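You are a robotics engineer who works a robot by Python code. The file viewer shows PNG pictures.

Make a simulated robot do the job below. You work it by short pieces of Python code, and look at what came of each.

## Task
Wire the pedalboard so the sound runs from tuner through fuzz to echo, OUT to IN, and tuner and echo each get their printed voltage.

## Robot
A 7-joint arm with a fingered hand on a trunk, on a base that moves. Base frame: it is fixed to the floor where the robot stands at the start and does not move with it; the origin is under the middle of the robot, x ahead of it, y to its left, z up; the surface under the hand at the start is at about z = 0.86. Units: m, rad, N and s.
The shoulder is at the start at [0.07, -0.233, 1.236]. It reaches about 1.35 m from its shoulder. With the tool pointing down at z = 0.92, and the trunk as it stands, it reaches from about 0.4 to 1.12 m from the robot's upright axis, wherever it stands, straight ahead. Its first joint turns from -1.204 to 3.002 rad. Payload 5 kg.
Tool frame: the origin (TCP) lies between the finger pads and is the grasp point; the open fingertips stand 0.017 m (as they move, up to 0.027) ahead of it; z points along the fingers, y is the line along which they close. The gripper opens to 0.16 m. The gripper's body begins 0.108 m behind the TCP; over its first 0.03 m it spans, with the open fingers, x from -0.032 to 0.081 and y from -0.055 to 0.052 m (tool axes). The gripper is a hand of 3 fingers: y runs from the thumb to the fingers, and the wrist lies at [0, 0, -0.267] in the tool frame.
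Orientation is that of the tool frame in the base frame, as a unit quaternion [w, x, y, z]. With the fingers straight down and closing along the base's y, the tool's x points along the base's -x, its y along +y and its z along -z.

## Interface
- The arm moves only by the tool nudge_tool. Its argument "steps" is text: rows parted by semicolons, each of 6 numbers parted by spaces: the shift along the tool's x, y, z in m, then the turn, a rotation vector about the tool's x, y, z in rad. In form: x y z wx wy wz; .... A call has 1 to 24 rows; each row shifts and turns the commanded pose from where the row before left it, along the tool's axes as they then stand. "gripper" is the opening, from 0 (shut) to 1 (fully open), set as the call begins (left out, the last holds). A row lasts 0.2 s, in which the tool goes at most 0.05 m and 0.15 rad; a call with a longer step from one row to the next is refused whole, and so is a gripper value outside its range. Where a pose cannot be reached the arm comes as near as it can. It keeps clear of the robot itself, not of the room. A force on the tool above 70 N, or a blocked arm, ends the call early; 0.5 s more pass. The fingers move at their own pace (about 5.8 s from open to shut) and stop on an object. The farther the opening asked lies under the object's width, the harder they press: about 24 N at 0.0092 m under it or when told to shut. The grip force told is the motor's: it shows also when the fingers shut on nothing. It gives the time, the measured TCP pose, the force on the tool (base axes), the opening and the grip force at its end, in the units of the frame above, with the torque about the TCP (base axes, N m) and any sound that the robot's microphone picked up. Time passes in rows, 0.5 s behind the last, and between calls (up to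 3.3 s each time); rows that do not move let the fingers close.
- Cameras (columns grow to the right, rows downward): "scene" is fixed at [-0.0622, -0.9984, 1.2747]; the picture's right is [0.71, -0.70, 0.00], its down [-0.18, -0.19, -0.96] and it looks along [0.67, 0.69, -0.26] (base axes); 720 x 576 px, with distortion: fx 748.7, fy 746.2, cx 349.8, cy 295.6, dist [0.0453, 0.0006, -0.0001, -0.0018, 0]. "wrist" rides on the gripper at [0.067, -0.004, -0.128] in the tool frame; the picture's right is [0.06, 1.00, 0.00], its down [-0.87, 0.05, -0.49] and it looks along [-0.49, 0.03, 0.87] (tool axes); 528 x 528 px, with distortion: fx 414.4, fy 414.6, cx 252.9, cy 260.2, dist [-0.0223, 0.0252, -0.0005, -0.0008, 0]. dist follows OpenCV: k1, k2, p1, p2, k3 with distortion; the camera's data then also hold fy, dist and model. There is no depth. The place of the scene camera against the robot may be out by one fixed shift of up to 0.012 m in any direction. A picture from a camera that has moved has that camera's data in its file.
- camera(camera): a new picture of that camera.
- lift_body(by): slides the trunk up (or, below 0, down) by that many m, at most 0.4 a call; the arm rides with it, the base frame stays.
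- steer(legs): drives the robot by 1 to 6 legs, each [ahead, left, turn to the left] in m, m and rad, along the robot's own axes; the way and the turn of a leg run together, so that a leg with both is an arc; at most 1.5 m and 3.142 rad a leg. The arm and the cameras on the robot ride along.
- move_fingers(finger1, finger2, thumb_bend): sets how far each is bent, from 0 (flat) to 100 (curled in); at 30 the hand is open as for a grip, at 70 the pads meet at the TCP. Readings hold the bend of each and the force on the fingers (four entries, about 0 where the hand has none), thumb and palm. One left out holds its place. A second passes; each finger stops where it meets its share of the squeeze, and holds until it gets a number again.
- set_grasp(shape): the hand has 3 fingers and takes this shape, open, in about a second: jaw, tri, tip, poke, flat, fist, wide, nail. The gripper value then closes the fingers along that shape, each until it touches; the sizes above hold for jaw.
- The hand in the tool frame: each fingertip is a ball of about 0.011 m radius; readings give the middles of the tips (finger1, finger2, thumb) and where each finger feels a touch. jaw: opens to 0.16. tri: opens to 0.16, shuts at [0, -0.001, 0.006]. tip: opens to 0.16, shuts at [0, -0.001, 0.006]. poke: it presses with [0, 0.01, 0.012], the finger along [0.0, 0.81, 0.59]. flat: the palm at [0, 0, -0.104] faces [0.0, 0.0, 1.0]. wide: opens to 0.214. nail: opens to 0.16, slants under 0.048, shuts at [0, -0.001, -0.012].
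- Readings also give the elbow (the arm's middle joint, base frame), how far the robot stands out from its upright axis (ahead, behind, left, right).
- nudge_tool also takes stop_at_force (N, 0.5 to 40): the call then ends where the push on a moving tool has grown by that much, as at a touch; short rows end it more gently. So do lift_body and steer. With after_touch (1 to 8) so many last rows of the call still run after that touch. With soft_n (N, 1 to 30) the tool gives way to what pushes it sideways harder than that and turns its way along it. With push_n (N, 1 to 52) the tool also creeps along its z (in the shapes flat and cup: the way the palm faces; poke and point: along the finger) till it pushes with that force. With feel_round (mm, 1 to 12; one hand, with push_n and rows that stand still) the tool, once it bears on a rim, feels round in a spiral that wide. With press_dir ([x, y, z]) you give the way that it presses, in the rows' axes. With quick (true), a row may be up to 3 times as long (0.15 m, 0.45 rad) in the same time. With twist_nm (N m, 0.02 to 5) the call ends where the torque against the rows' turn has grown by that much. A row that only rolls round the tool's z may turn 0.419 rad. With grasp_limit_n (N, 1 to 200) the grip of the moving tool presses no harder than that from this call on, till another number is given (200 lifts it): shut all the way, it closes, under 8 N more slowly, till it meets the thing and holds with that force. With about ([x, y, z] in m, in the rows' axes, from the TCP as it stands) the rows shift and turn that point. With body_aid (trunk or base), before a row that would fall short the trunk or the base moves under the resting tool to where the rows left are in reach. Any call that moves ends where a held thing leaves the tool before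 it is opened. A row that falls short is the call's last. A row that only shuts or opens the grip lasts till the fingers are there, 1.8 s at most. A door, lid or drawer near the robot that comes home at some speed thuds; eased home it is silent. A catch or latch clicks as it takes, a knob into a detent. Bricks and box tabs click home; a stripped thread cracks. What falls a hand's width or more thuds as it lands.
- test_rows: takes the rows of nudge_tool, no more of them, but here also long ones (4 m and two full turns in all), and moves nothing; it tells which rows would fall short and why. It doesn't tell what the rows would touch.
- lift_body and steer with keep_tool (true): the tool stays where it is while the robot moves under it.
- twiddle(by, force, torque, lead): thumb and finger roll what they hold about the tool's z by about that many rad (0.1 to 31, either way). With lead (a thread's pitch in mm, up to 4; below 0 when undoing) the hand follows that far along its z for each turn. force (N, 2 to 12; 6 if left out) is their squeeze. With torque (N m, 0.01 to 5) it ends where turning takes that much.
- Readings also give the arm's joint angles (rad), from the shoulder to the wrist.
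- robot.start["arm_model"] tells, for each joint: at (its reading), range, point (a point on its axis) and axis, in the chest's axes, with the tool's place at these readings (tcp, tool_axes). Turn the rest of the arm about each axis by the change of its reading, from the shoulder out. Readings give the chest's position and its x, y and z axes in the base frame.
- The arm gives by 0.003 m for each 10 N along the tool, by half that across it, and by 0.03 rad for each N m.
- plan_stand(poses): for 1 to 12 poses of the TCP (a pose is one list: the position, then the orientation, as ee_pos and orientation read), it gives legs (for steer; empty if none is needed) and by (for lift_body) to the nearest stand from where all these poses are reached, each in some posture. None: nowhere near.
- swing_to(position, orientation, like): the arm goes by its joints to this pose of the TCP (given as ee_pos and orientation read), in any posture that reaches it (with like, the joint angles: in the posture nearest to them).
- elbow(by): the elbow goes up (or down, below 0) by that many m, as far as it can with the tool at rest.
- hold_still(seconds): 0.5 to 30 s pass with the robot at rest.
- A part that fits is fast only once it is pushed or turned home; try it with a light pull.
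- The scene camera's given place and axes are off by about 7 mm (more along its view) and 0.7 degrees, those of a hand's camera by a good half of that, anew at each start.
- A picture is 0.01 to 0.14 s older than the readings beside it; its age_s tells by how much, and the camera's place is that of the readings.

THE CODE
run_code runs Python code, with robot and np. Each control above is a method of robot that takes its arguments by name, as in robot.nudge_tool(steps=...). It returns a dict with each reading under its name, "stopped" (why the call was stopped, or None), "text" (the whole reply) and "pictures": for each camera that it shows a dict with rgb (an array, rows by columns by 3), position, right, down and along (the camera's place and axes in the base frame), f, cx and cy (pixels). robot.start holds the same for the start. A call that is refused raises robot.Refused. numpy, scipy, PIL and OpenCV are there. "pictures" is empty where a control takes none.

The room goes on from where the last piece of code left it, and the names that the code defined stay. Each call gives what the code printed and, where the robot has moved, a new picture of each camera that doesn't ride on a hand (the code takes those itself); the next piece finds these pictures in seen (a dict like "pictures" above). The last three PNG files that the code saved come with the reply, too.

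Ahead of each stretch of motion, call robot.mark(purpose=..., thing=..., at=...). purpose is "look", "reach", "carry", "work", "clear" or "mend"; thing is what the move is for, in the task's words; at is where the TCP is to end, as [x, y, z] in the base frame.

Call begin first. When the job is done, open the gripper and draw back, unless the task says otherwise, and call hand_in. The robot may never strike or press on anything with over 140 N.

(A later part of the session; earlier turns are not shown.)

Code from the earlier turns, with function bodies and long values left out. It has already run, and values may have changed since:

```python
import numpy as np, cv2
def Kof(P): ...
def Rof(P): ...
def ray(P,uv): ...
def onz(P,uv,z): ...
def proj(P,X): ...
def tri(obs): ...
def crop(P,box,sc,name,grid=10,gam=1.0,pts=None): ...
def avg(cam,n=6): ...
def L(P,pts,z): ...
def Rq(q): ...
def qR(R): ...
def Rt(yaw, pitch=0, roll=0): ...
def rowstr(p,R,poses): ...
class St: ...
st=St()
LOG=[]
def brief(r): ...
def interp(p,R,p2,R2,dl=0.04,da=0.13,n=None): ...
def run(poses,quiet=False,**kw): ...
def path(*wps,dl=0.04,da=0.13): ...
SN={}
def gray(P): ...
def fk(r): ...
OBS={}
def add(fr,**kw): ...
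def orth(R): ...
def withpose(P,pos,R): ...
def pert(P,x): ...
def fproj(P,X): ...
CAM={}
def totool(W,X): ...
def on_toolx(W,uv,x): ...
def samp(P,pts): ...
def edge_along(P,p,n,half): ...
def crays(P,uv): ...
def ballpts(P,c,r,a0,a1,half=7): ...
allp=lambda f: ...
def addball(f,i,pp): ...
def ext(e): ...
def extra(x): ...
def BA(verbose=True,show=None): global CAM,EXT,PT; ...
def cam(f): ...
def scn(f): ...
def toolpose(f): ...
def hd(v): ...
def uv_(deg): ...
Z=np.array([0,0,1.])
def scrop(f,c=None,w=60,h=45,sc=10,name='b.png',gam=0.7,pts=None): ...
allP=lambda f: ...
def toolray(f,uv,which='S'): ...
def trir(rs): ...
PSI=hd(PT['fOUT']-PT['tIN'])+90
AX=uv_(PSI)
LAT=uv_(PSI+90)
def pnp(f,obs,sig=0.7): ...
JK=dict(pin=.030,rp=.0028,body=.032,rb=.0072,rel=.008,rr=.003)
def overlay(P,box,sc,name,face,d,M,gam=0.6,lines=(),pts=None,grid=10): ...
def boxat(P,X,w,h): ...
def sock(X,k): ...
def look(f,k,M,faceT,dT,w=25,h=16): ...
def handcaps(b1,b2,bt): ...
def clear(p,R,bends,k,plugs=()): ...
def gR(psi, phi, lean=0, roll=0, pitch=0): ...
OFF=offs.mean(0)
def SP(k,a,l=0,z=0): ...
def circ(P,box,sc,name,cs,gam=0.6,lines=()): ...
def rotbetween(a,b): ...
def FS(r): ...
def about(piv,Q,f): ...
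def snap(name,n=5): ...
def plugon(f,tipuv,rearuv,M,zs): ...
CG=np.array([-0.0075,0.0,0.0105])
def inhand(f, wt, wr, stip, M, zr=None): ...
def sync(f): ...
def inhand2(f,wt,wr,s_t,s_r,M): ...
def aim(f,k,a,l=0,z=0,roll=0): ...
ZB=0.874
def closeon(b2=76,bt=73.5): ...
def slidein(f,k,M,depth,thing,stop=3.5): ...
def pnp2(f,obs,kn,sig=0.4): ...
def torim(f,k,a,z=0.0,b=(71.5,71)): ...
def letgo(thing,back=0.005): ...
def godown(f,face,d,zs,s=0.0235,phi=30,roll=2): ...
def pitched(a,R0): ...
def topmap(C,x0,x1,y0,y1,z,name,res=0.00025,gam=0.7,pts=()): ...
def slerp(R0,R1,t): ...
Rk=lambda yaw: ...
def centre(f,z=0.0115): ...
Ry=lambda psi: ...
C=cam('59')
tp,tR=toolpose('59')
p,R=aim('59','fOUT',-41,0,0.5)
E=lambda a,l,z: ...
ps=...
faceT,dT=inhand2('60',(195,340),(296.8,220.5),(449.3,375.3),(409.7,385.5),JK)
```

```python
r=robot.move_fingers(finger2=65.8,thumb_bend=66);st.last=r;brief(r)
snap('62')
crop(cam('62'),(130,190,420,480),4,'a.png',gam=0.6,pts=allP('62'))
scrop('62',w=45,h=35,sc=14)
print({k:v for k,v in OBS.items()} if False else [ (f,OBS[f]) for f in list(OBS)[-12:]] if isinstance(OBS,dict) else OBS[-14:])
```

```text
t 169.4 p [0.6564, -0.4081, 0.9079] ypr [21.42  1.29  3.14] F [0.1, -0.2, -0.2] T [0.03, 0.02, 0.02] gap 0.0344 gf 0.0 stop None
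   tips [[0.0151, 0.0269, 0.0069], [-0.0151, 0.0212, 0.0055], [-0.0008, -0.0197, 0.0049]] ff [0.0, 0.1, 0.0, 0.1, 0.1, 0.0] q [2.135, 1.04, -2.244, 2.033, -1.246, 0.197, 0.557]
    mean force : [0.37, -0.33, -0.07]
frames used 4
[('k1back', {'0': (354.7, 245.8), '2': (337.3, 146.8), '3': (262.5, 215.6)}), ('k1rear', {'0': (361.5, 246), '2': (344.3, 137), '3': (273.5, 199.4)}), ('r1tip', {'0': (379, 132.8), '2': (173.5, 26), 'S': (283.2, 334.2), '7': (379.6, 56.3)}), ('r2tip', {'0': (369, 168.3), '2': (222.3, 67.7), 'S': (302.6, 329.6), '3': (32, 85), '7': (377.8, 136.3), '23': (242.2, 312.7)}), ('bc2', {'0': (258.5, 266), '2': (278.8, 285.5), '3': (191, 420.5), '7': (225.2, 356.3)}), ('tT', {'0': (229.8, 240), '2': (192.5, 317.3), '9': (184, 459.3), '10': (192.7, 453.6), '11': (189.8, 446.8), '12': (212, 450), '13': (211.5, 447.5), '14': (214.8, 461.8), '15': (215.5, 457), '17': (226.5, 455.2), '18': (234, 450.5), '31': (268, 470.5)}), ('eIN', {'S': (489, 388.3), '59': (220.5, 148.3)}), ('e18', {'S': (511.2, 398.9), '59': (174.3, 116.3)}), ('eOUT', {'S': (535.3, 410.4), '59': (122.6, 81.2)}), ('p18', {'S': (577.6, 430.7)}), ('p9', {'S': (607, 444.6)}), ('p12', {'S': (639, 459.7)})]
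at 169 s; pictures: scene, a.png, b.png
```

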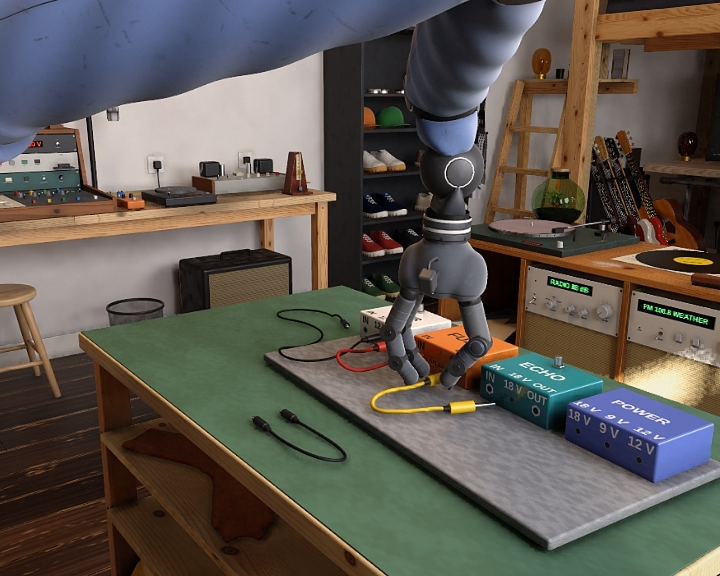

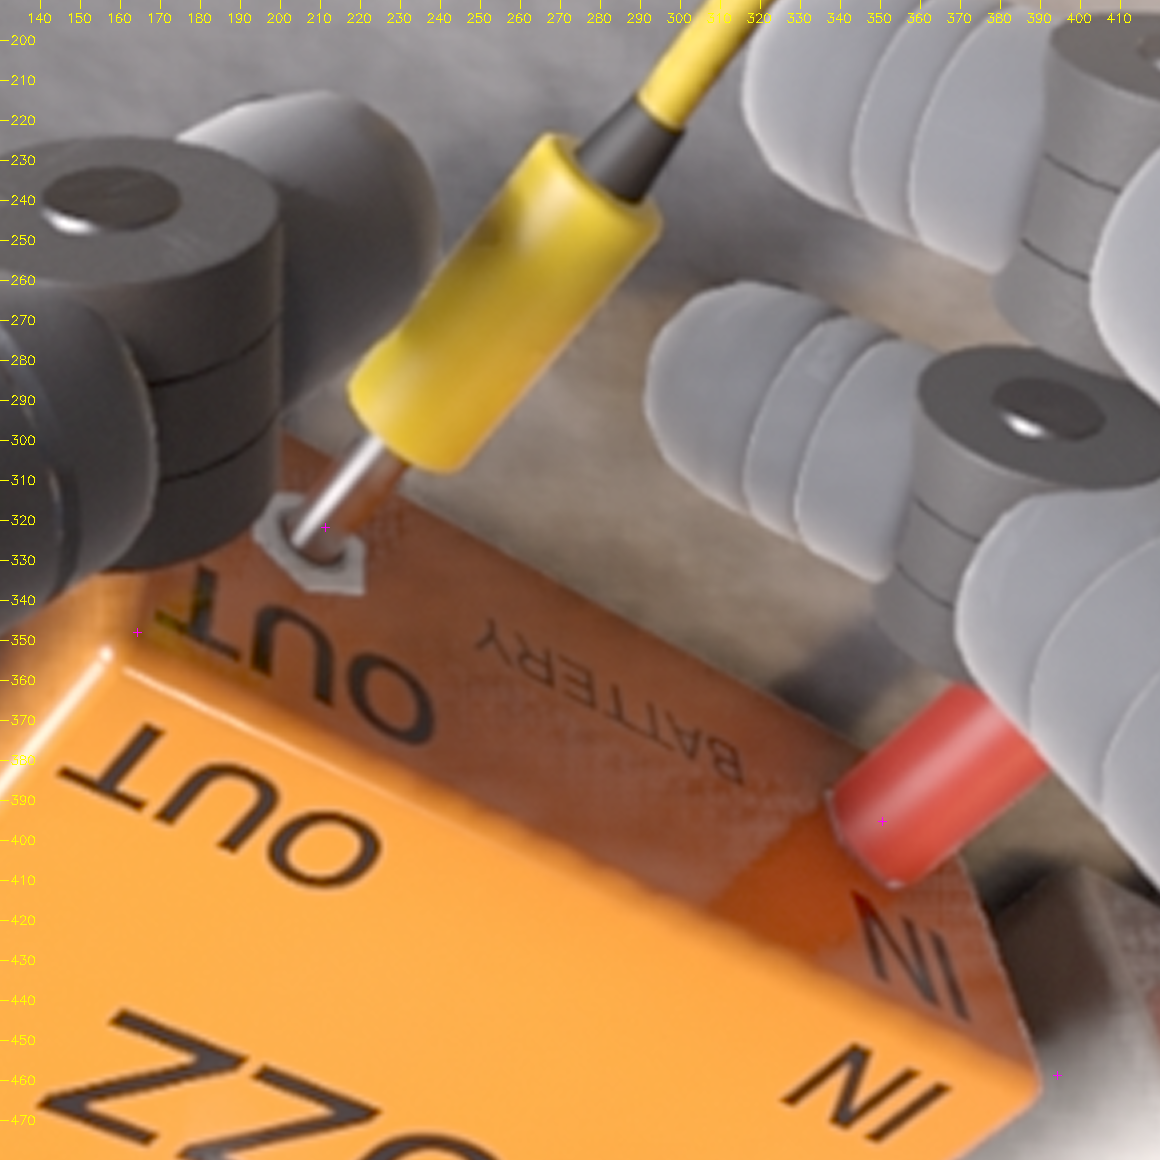

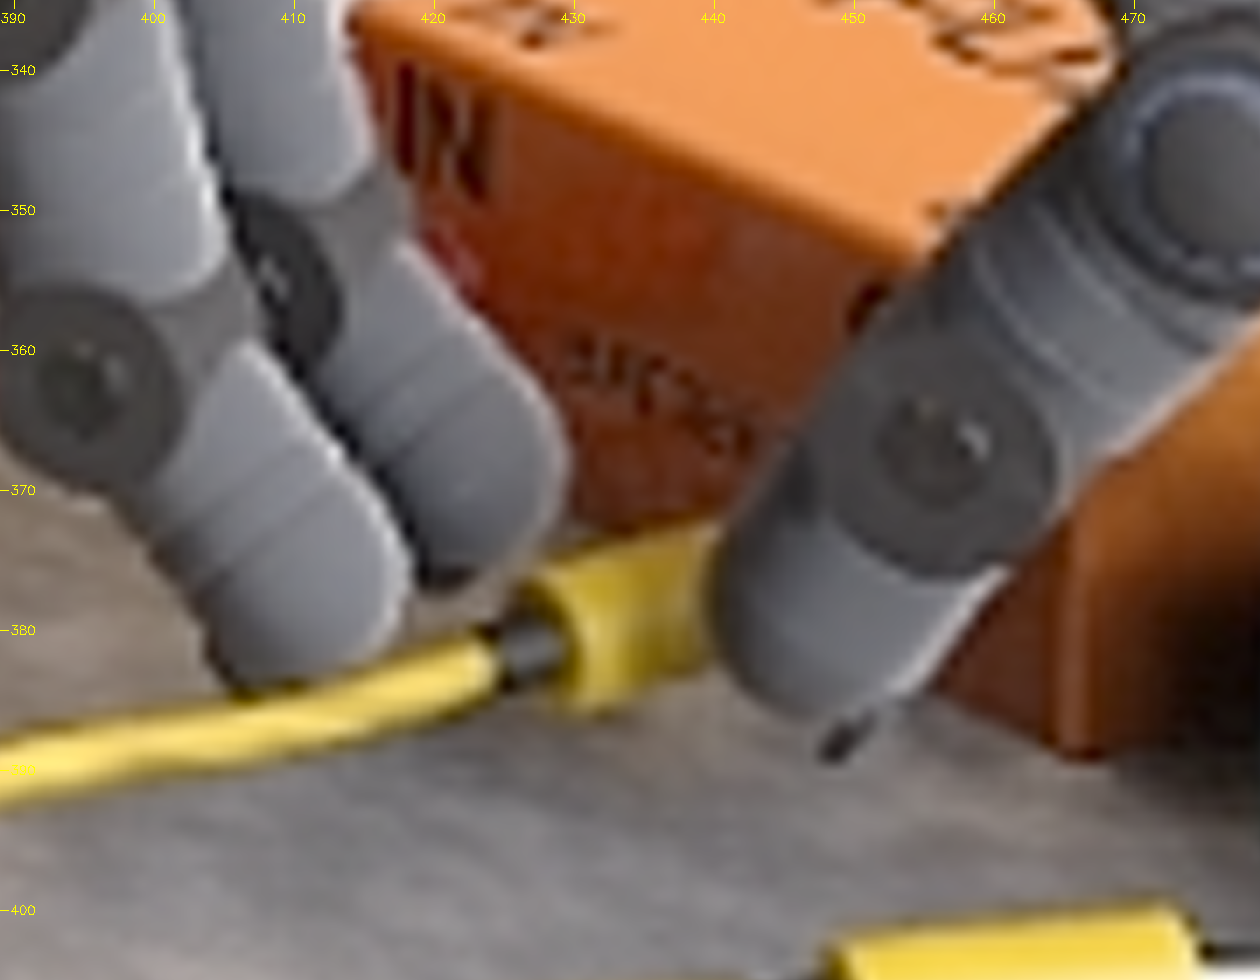

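```python
pnp2('62',dict(fOUT=(208,325.5)),[((158,239.8),.0128,(455.7,367.3))])
X,e=tri([(cam('62'),(295.5,218.5)),(CAM['S'],(423.8,382))]);s=sock(X,'fOUT');print(s,e)
torim('62','fOUT',s[0]+1,0.8)
snap('63')
crop(cam('63'),(130,190,420,480),4,'a.png',gam=0.6,pts=allP('63'))
scrop('63',w=45,h=35,sc=14)
for r in LOG:
    if 104<r['time_s']<110: print(r['time_s'],sock(np.array(r['ee_pos']),'fIN'),r['wrist_force'],r.get('heard'),r['stopped'])
print(sock(np.array(st.last['ee_pos']),'fOUT'),sock(st.p,'fOUT'))
```

```text
pnp [ 0.0013 -0.0013 -0.0011  0.0019  0.0009 -0.0001] [ 0.1 -0.3 -0.   0.8]
[-58.06  -1.6    0.06] [0.6, 0.6]
[-18.1889   1.8401  -8.0179]
   F along,lat,z [ 0.2 -0.2  0.5]
t 171.9 p [0.6384, -0.4024, 0.8994] ypr [21.42  1.29  3.14] F [-0.7, 1.0, -0.1] T [-0.01, 0.04, 0.07] gap 0.0254 gf 3.8 stop None
   tips [[0.0143, 0.0256, 0.006], [-0.0149, 0.009, 0.0058], [0.0004, -0.0106, 0.0041]] ff [0.1, 4.8, 0.1, 0.1, 3.0, 0.0] q [2.126, 1.059, -2.241, 2.077, -1.244, 0.173, 0.583]
    mean force : [0.58, 0.03, 0.82]
    touch : [None, [-0.0139, 0.0012, 0.0055], [-0.0067, -0.0028, 0.0053]]
   F along,lat,z [0.6 0.1 0.8]
frames used 1
106.0 [-48.9   -6.1    6.66] [-17.0, 6.4, 4.9] None None
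107.1 [-45.04  -5.51   7.36] [-10.3, 3.9, 0.6] snap None
107.9 [-45.71  -4.73   6.76] [1.0, 0.9, -0.5] None None
[-63.19  -4.23   5.22] [-62.06  -4.56   7.1 ]
at 172 s; pictures: scene, a.png, b.png
```

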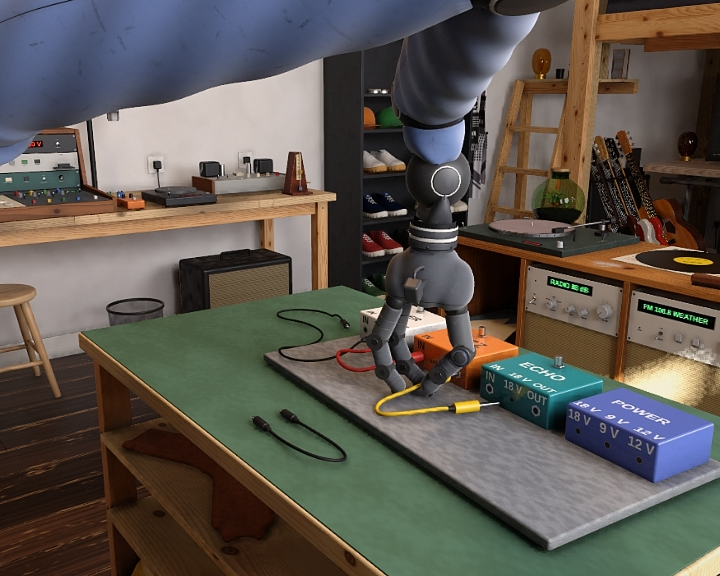

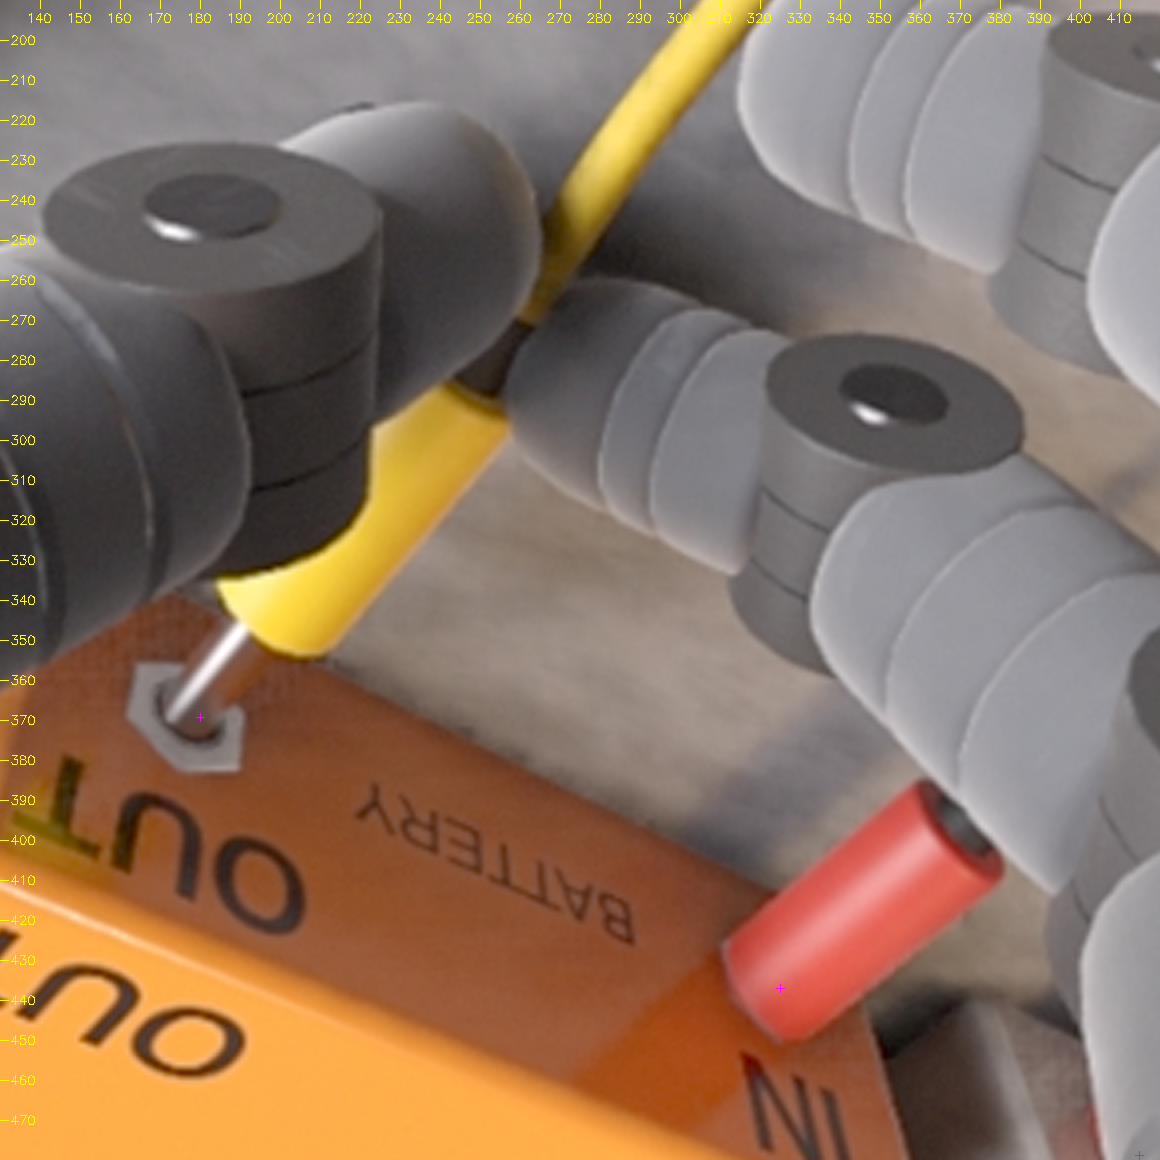

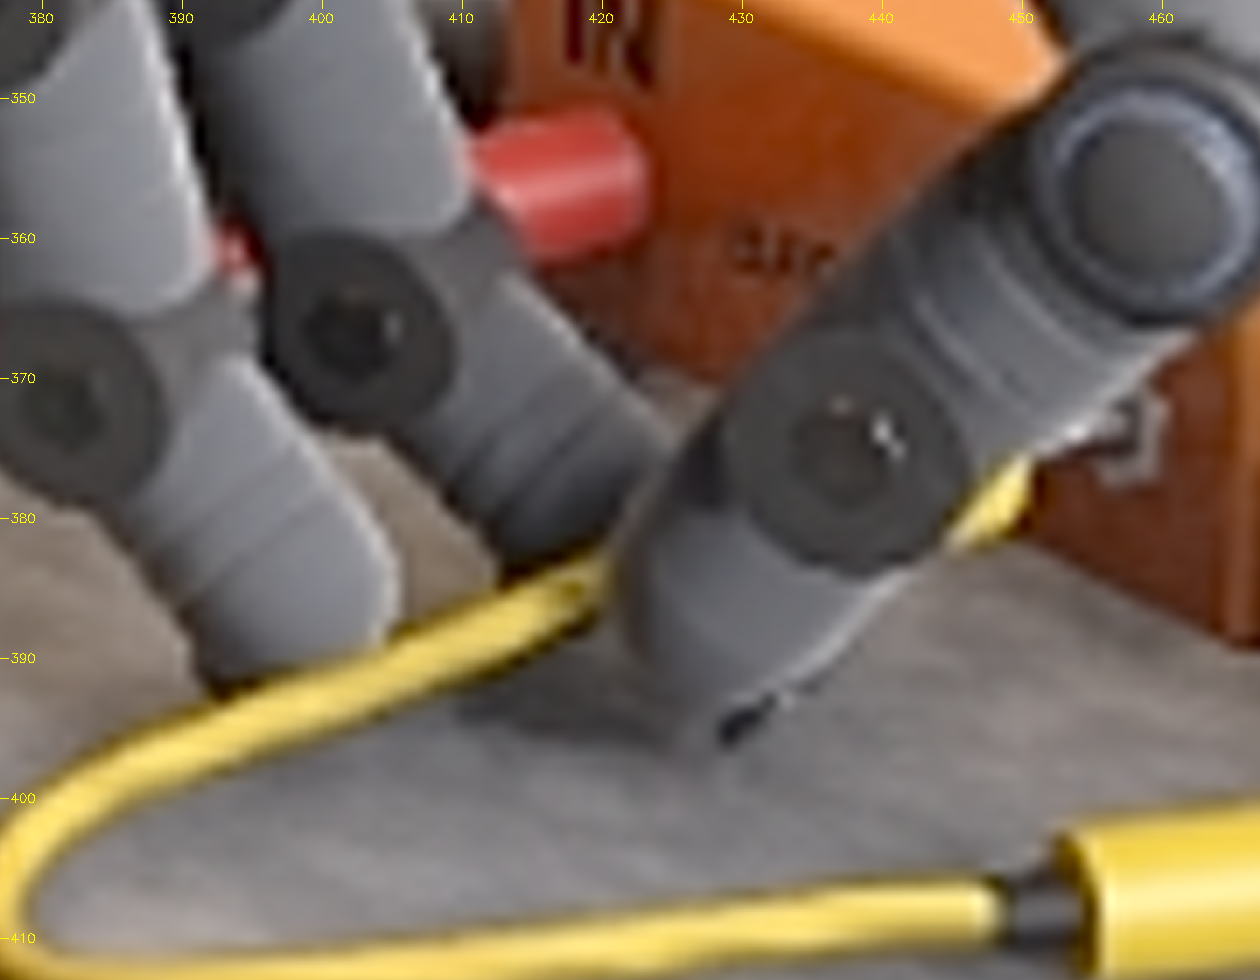

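```python
tg=st.p+0.023*AX+0.0013*Z-0.0005*LAT
robot.mark(purpose='work',thing='yellow patch lead',at=tg.tolist())
r=run(path((st.p+0.006*AX+0.001*Z-0.0004*LAT,None,0.002),(tg,None,0.0018)),stop_at_force=24);FS(r)
print(sock(np.array(r['ee_pos']),'fOUT'))
snap('64')
crop(cam('64'),(130,190,420,480),4,'a.png',gam=0.6,pts=allP('64'))
scrop('64',w=60,h=45,sc=11)
```

```text
t 175.6 p [0.6554, -0.4082, 0.9012] ypr [21.42  1.07  3.18] F [-15.1, -0.7, 2.9] T [0.01, 0.07, 0.05] gap 0.0254 gf 11.5 stop None
   tips [[0.0152, 0.0284, 0.007], [-0.0148, 0.0137, 0.0068], [0.0002, -0.0095, 0.0045]] ff [0.0, 10.8, 0.1, 0.0, 12.3, 0.1] q [2.112, 1.038, -2.232, 2.023, -1.246, 0.192, 0.55]
    touch : [None, [-0.0152, 0.0063, 0.0068], [-0.0076, -0.0049, 0.0056]]
    joints allow a turn about the tool's z of : [2.443, -3.491]
   F along,lat,z [-14.7  -3.7   2.9]
[-45.38  -6.5    7.02]
frames used 3
at 176 s; pictures: scene, a.png, b.png
```

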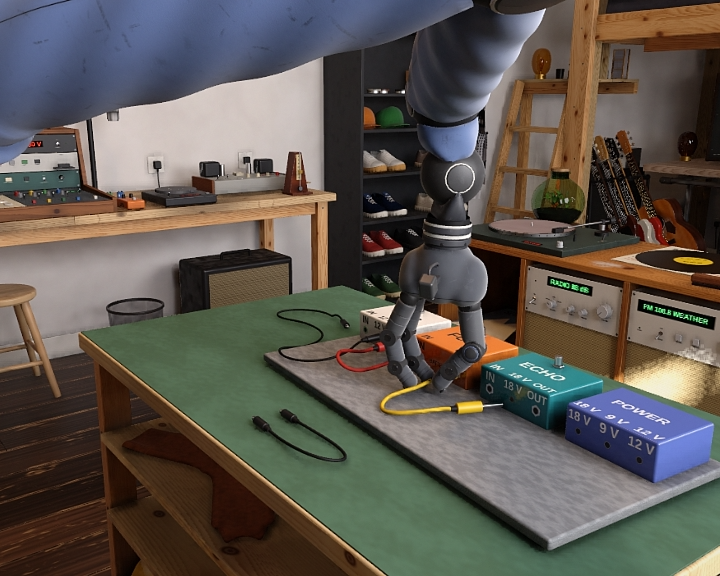

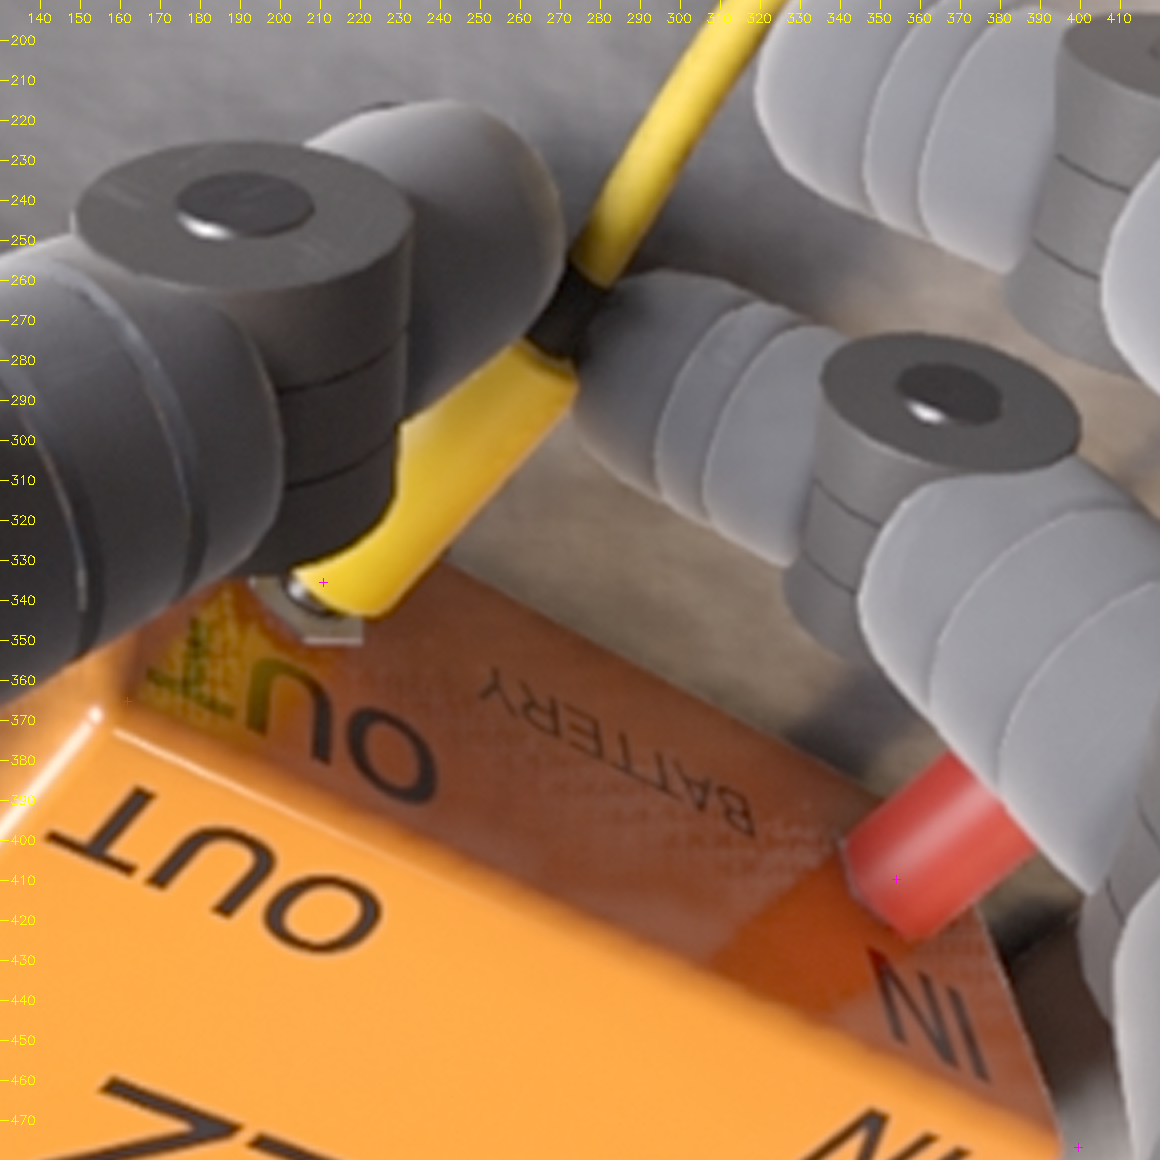

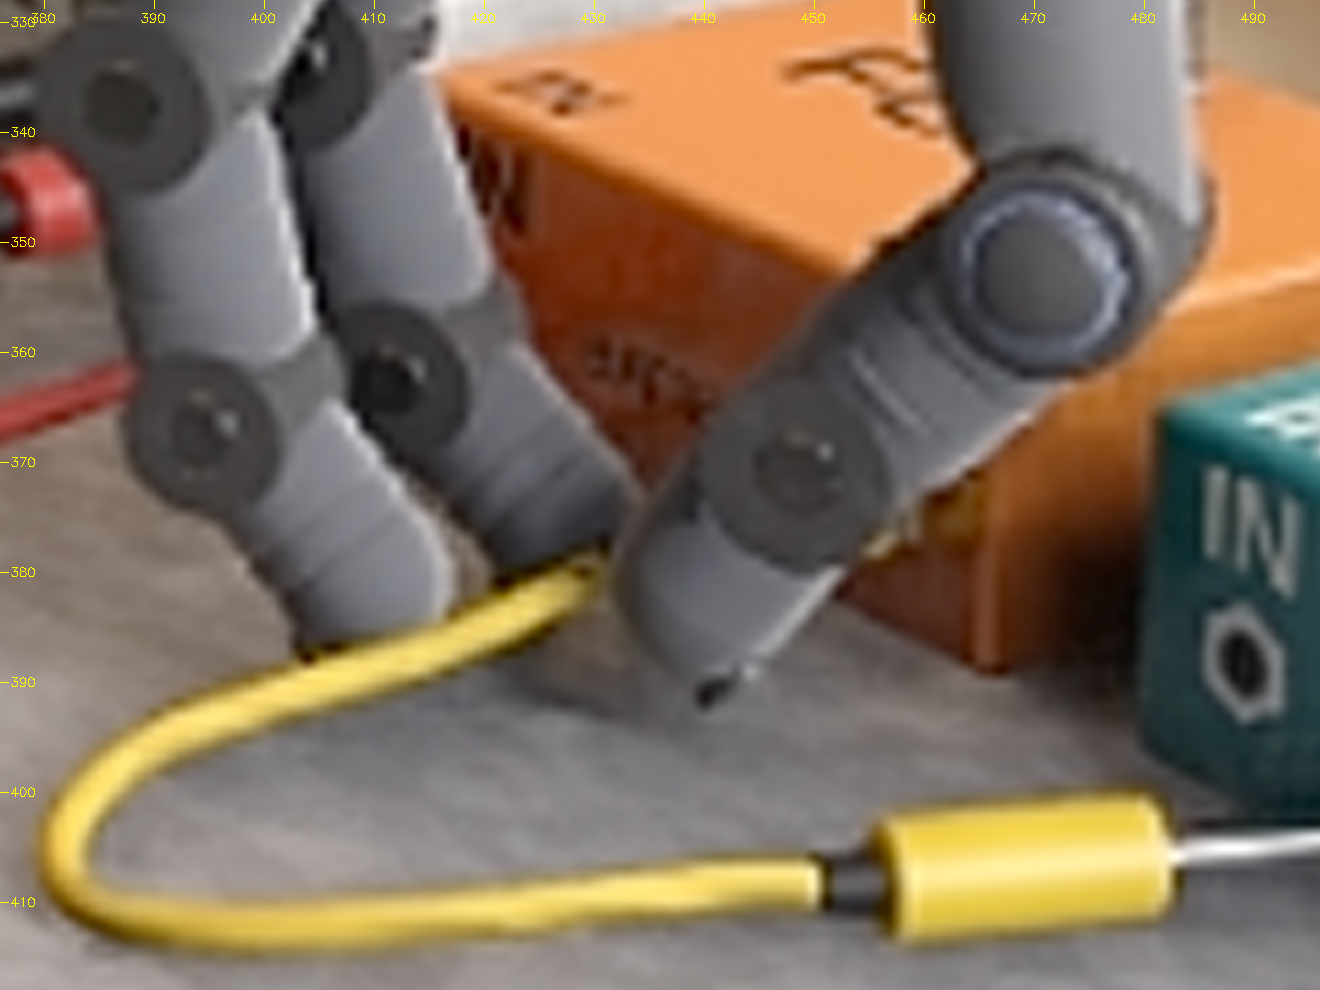

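```python
a=st.p-0.0013*LAT+0.0005*Z+0.001*AX
r=run(path((a,None,0.002),(a+0.003*AX,None,0.0015)),stop_at_force=12);FS(r)
print(sock(np.array(r['ee_pos']),'fOUT'))
snap('65')
crop(cam('65'),(0,60,420,480),3,'a.png',gam=0.6,grid=20,pts=allP('65'))
scrop('65',c=SP('eIN',-35,0,-10),w=50,h=35,sc=13)
```

```text
t 176.7 p [0.6589, -0.4097, 0.9011] ypr [21.53  1.    3.43] F [-14.8, 0.9, 3.6] T [0.0, 0.06, 0.08] gap 0.0251 gf 12.2 stop None
   tips [[0.0152, 0.0284, 0.007], [-0.0148, 0.0137, 0.0068], [0.0002, -0.0095, 0.0045]] ff [0.2, 11.7, 0.0, 0.0, 12.3, 0.0] q [2.108, 1.035, -2.232, 2.012, -1.246, 0.194, 0.541]
    touch : [None, [-0.0144, 0.0056, 0.0078], [-0.0084, -0.0045, 0.0069]]
    joints allow a turn about the tool's z of : [2.443, -3.491]
    heard : snap
   F along,lat,z [-14.7  -2.1   3.6]
[-41.65  -7.27   6.92]
frames used 3
at 177 s; pictures: scene, a.png, b.png
```

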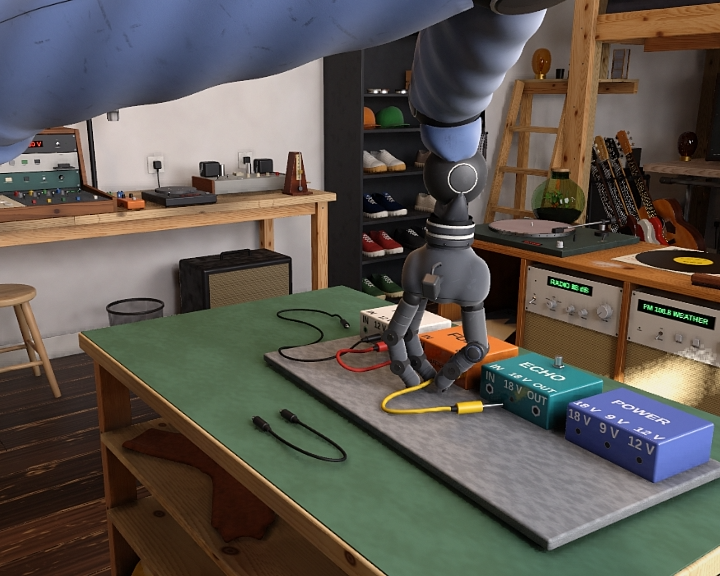

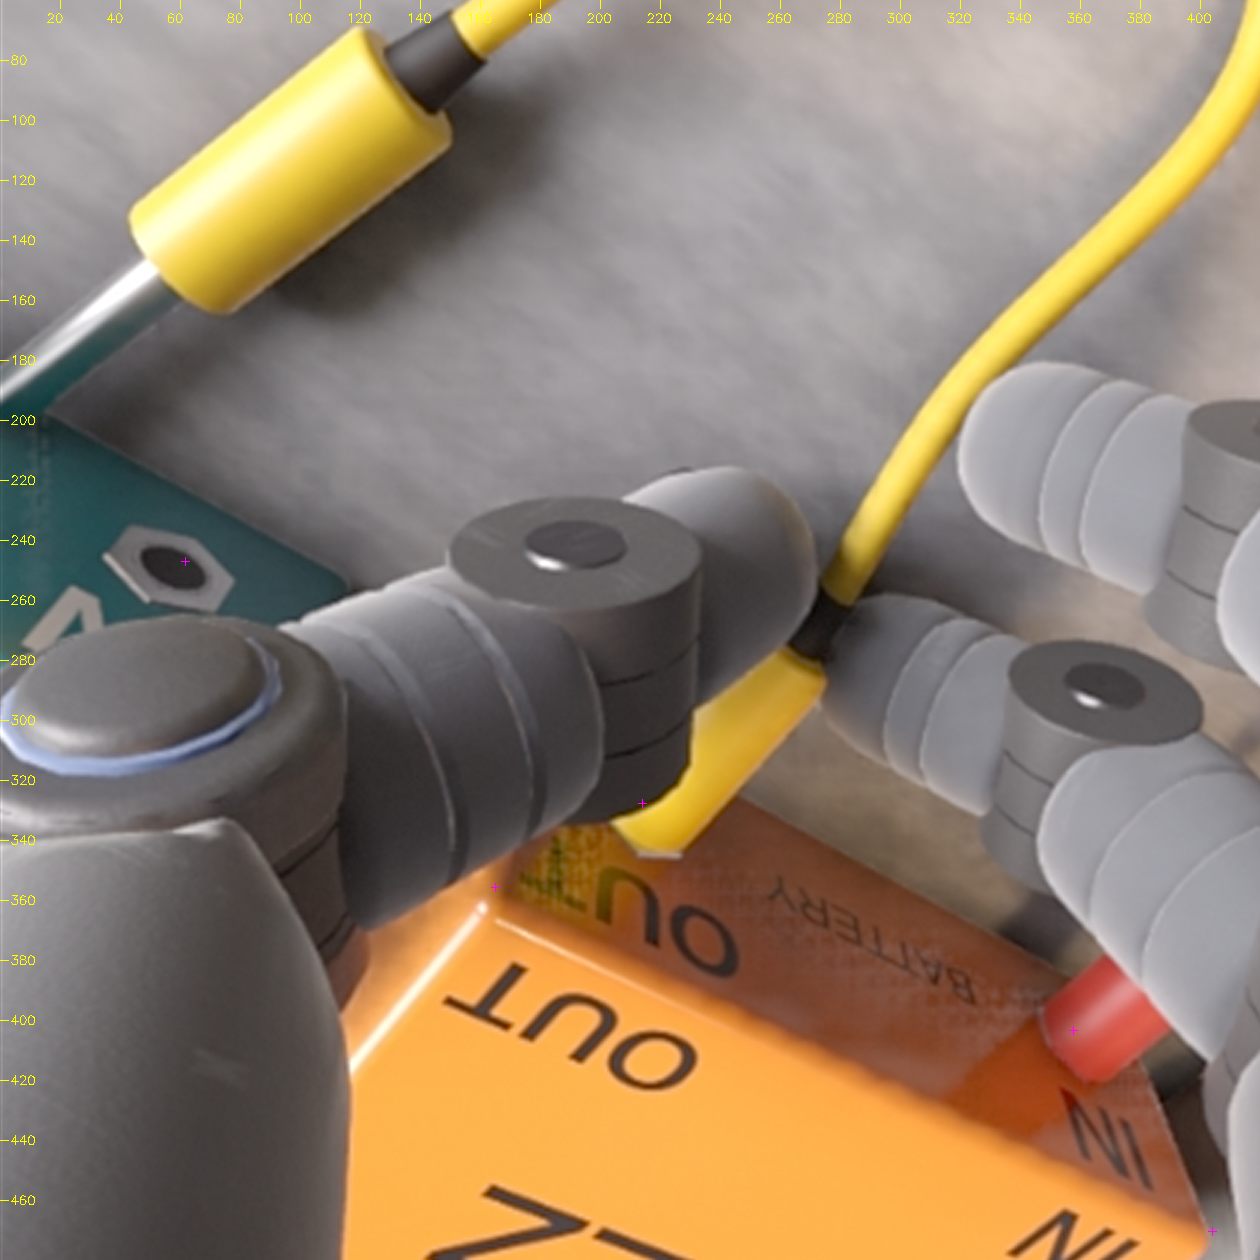

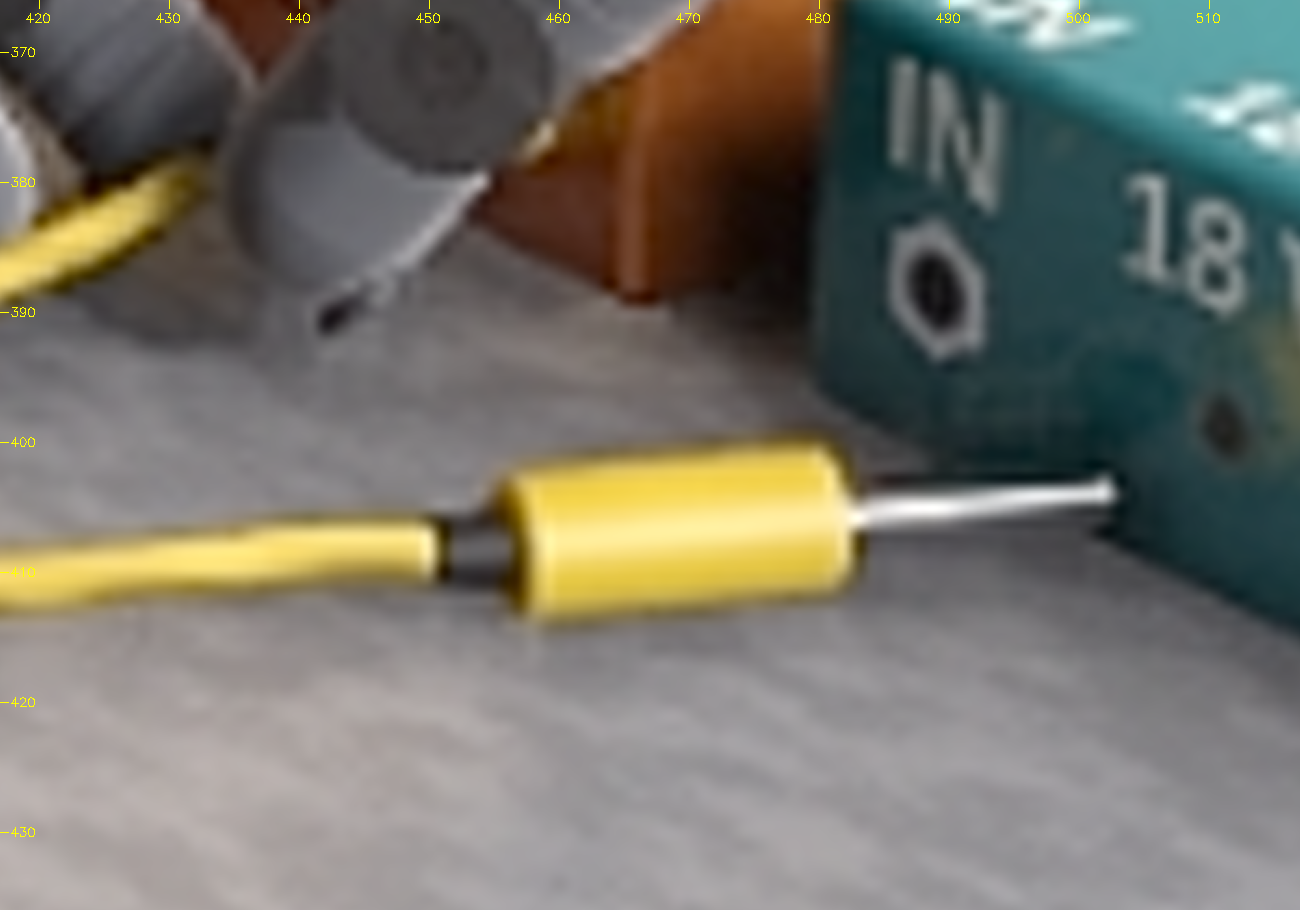

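```python
pnp('65',dict(eIN=(57.5,249.3)),sig=.3)
b,e=tri([(cam('65'),(157.5,71.5)),(CAM['S'],(450,408.5))]);print(b,e)
t=onz(CAM['S'],(501,403.7),ZB+0.0072);y1d=(t-b);y1d[2]=0;print(np.linalg.norm(y1d));y1d/=np.linalg.norm(y1d);y1face=b+0.04*y1d;y1face[2]=ZB+0.0072;print(hd(y1d)-PSI,sock(y1face,'eIN'))
R=gR(hd(y1d),31,0,3.5);p=y1face-0.023*y1d-R@CG;p[2]=ZB+0.0195
print(clear(p,R,(62,66.3,65.8),'eIN',[(63,JK)]))
letgo('yellow patch lead',back=0.006)
p=p+0.024*Z+OFF
robot.mark(purpose='reach',thing='yellow patch lead',at=(p-0.025*Z).tolist())
r=run(path((st.p+0.027*Z-0.008*AX,None,0.014),(0.5*(st.p+p)+0.022*Z-0.004*AX,slerp(st.R,R,0.5),0.03),(p,R,0.025)))
snap('66')
crop(cam('66'),(0,0,528,528),2,'b.png',grid=50,gam=0.7,pts=allP('66'))
overlay(cam('66'),(160,150,330,380),5,'a.png',y1face,y1d,JK)
```

```text
pnp [ 0.001  -0.0006  0.0004  0.0008  0.0014  0.0004] [[0.0, -0.0]]
[ 0.6236 -0.4615  0.8825] [0.3, 0.3]
0.06948227342989036
-17.344658507231088 [-28.18 -14.15 -12.8 ]
{'box': (34.9, 'th'), 'board': (-1.1, 'th'), 'plug63': (25.3, 'f2')}
   F along,lat,z [-2.1  1.3  0.5]
t 178.5 p [0.6591, -0.4102, 0.9014] ypr [21.3   1.29  3.14] F [0.0, 1.2, 0.4] T [0.02, 0.01, 0.0] gap 0.0372 gf 0.0 stop None
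   tips [[0.0149, 0.0264, 0.0073], [-0.0148, 0.0189, 0.0059], [-0.0011, -0.0223, 0.0041]] ff [0.0, 0.0, 0.1, 0.0, 0.0, 0.1] q [2.126, 1.038, -2.248, 2.026, -1.237, 0.19, 0.553]
    mean force : [-0.85, 0.88, 0.21]
t 180.4 p [0.6276, -0.4709, 0.9171] ypr [2.12 2.23 2.94] F [0.2, -0.1, -0.3] T [-0.01, 0.02, 0.02] gap 0.0363 gf 0.1 stop None
   tips [[0.0149, 0.0264, 0.0073], [-0.0148, 0.0189, 0.0059], [0.0, -0.0221, 0.0043]] ff [0.0, 0.0, 0.0, 0.0, 0.0, 0.0] q [2.194, 1.182, -2.253, 2.059, -1.319, 0.157, 0.785]
    joints allow a turn about the tool's z of : [2.094, -3.665]
frames used 4
at 180 s; pictures: scene, b.png, a.png
```

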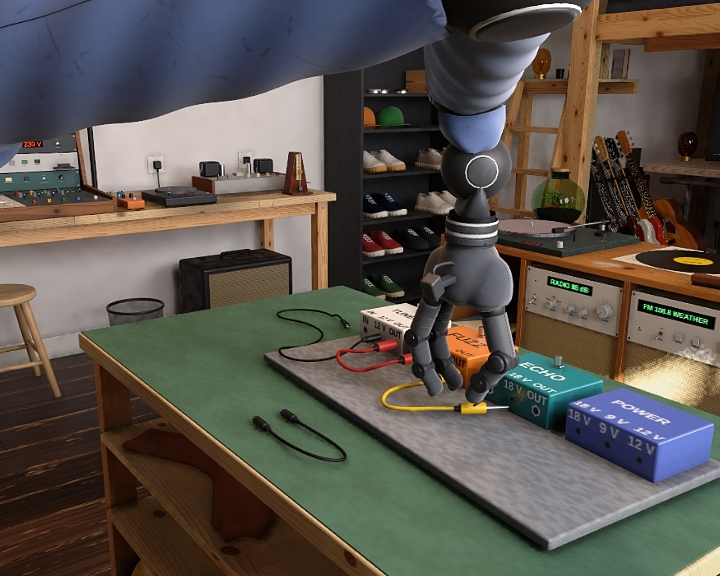

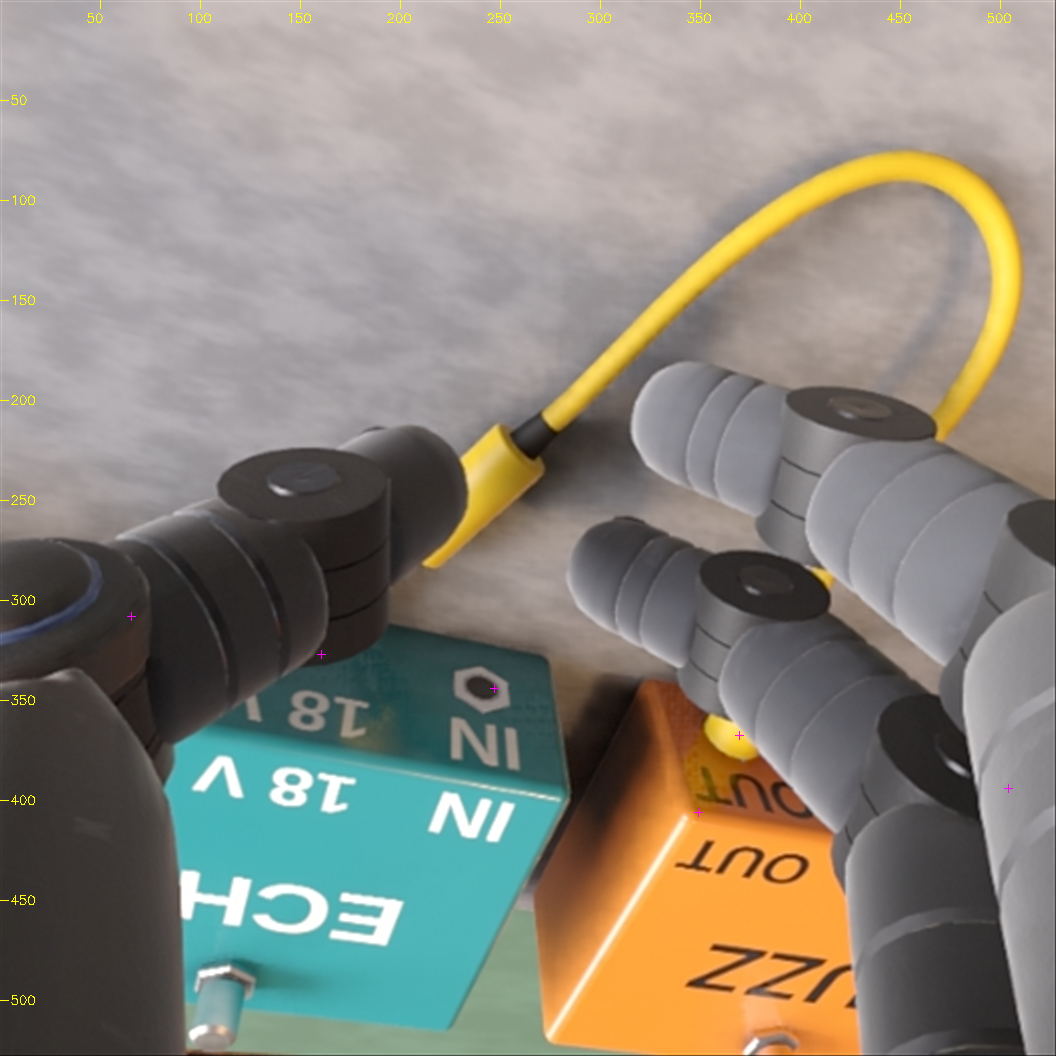

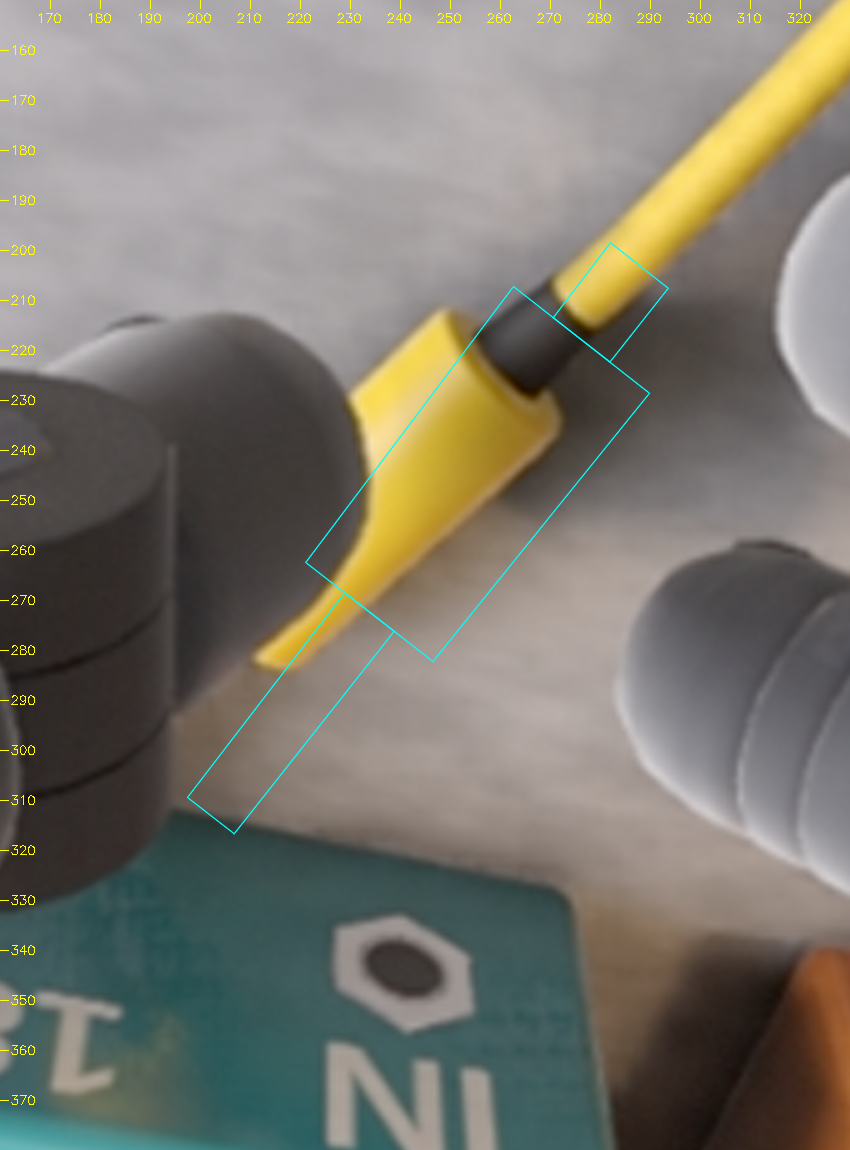

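```python
pnp('66',dict(eIN=(240.8,343.6)),sig=.4)
def plugrear(f,rear,ahead,M,zs):
    C=cam(f);b=onz(C,rear,zs+M['rb']);t=onz(C,ahead,zs+M['rb']);d=(t-b)/np.linalg.norm(t-b);print('heading',round(hd(d),1),'dist',round(np.linalg.norm(t-b)*1000,1));return b+(M['body']+M['rel'])*d,d
y1face,y1d=plugrear('66',(274.6,210.5),(208.5,271.3),JK,ZB)
overlay(cam('66'),(160,150,330,380),5,'b.png',y1face,y1d,JK)
r=godown('66',y1face,y1d,ZB,s=0.023,phi=31,roll=3.5)
snap('67')
overlay(cam('67'),(170,190,350,370),6,'a.png',y1face,y1d,JK,pts=centre('67'))
```

```text
pnp [ 0.0022  0.0001  0.     -0.0002  0.0028 -0.0005] [[0.1, 0.0]]
heading -39.1 dist 40.6
t 182.6 p [0.6322, -0.4762, 0.8959] ypr [-7.95  1.53  2.75] F [0.5, -1.1, 3.1] T [-0.06, 0.01, 0.01] gap 0.0364 gf 1.5 stop stopped in row 9: the force on the tool changed by as much as was asked; the commanded pose now lies on the row's line, as far along as the tool got
   tips [[0.0149, 0.0264, 0.0073], [-0.0148, 0.0189, 0.0059], [0.0, -0.0221, 0.0043]] ff [0.0, 0.1, 0.0, 0.0, 2.6, 0.0] q [2.15, 1.178, -2.253, 2.042, -1.299, 0.124, 0.948]
    touch : [None, None, [0.0067, -0.0253, 0.019]]
    joints allow a turn about the tool's z of : [2.094, -3.84]
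    stopped in row 9 : the force on the tool changed by as much as was asked; the commanded pose now lies on the row's line, as far along as the tool got
at 183 s; pictures: scene, b.png, a.png
```

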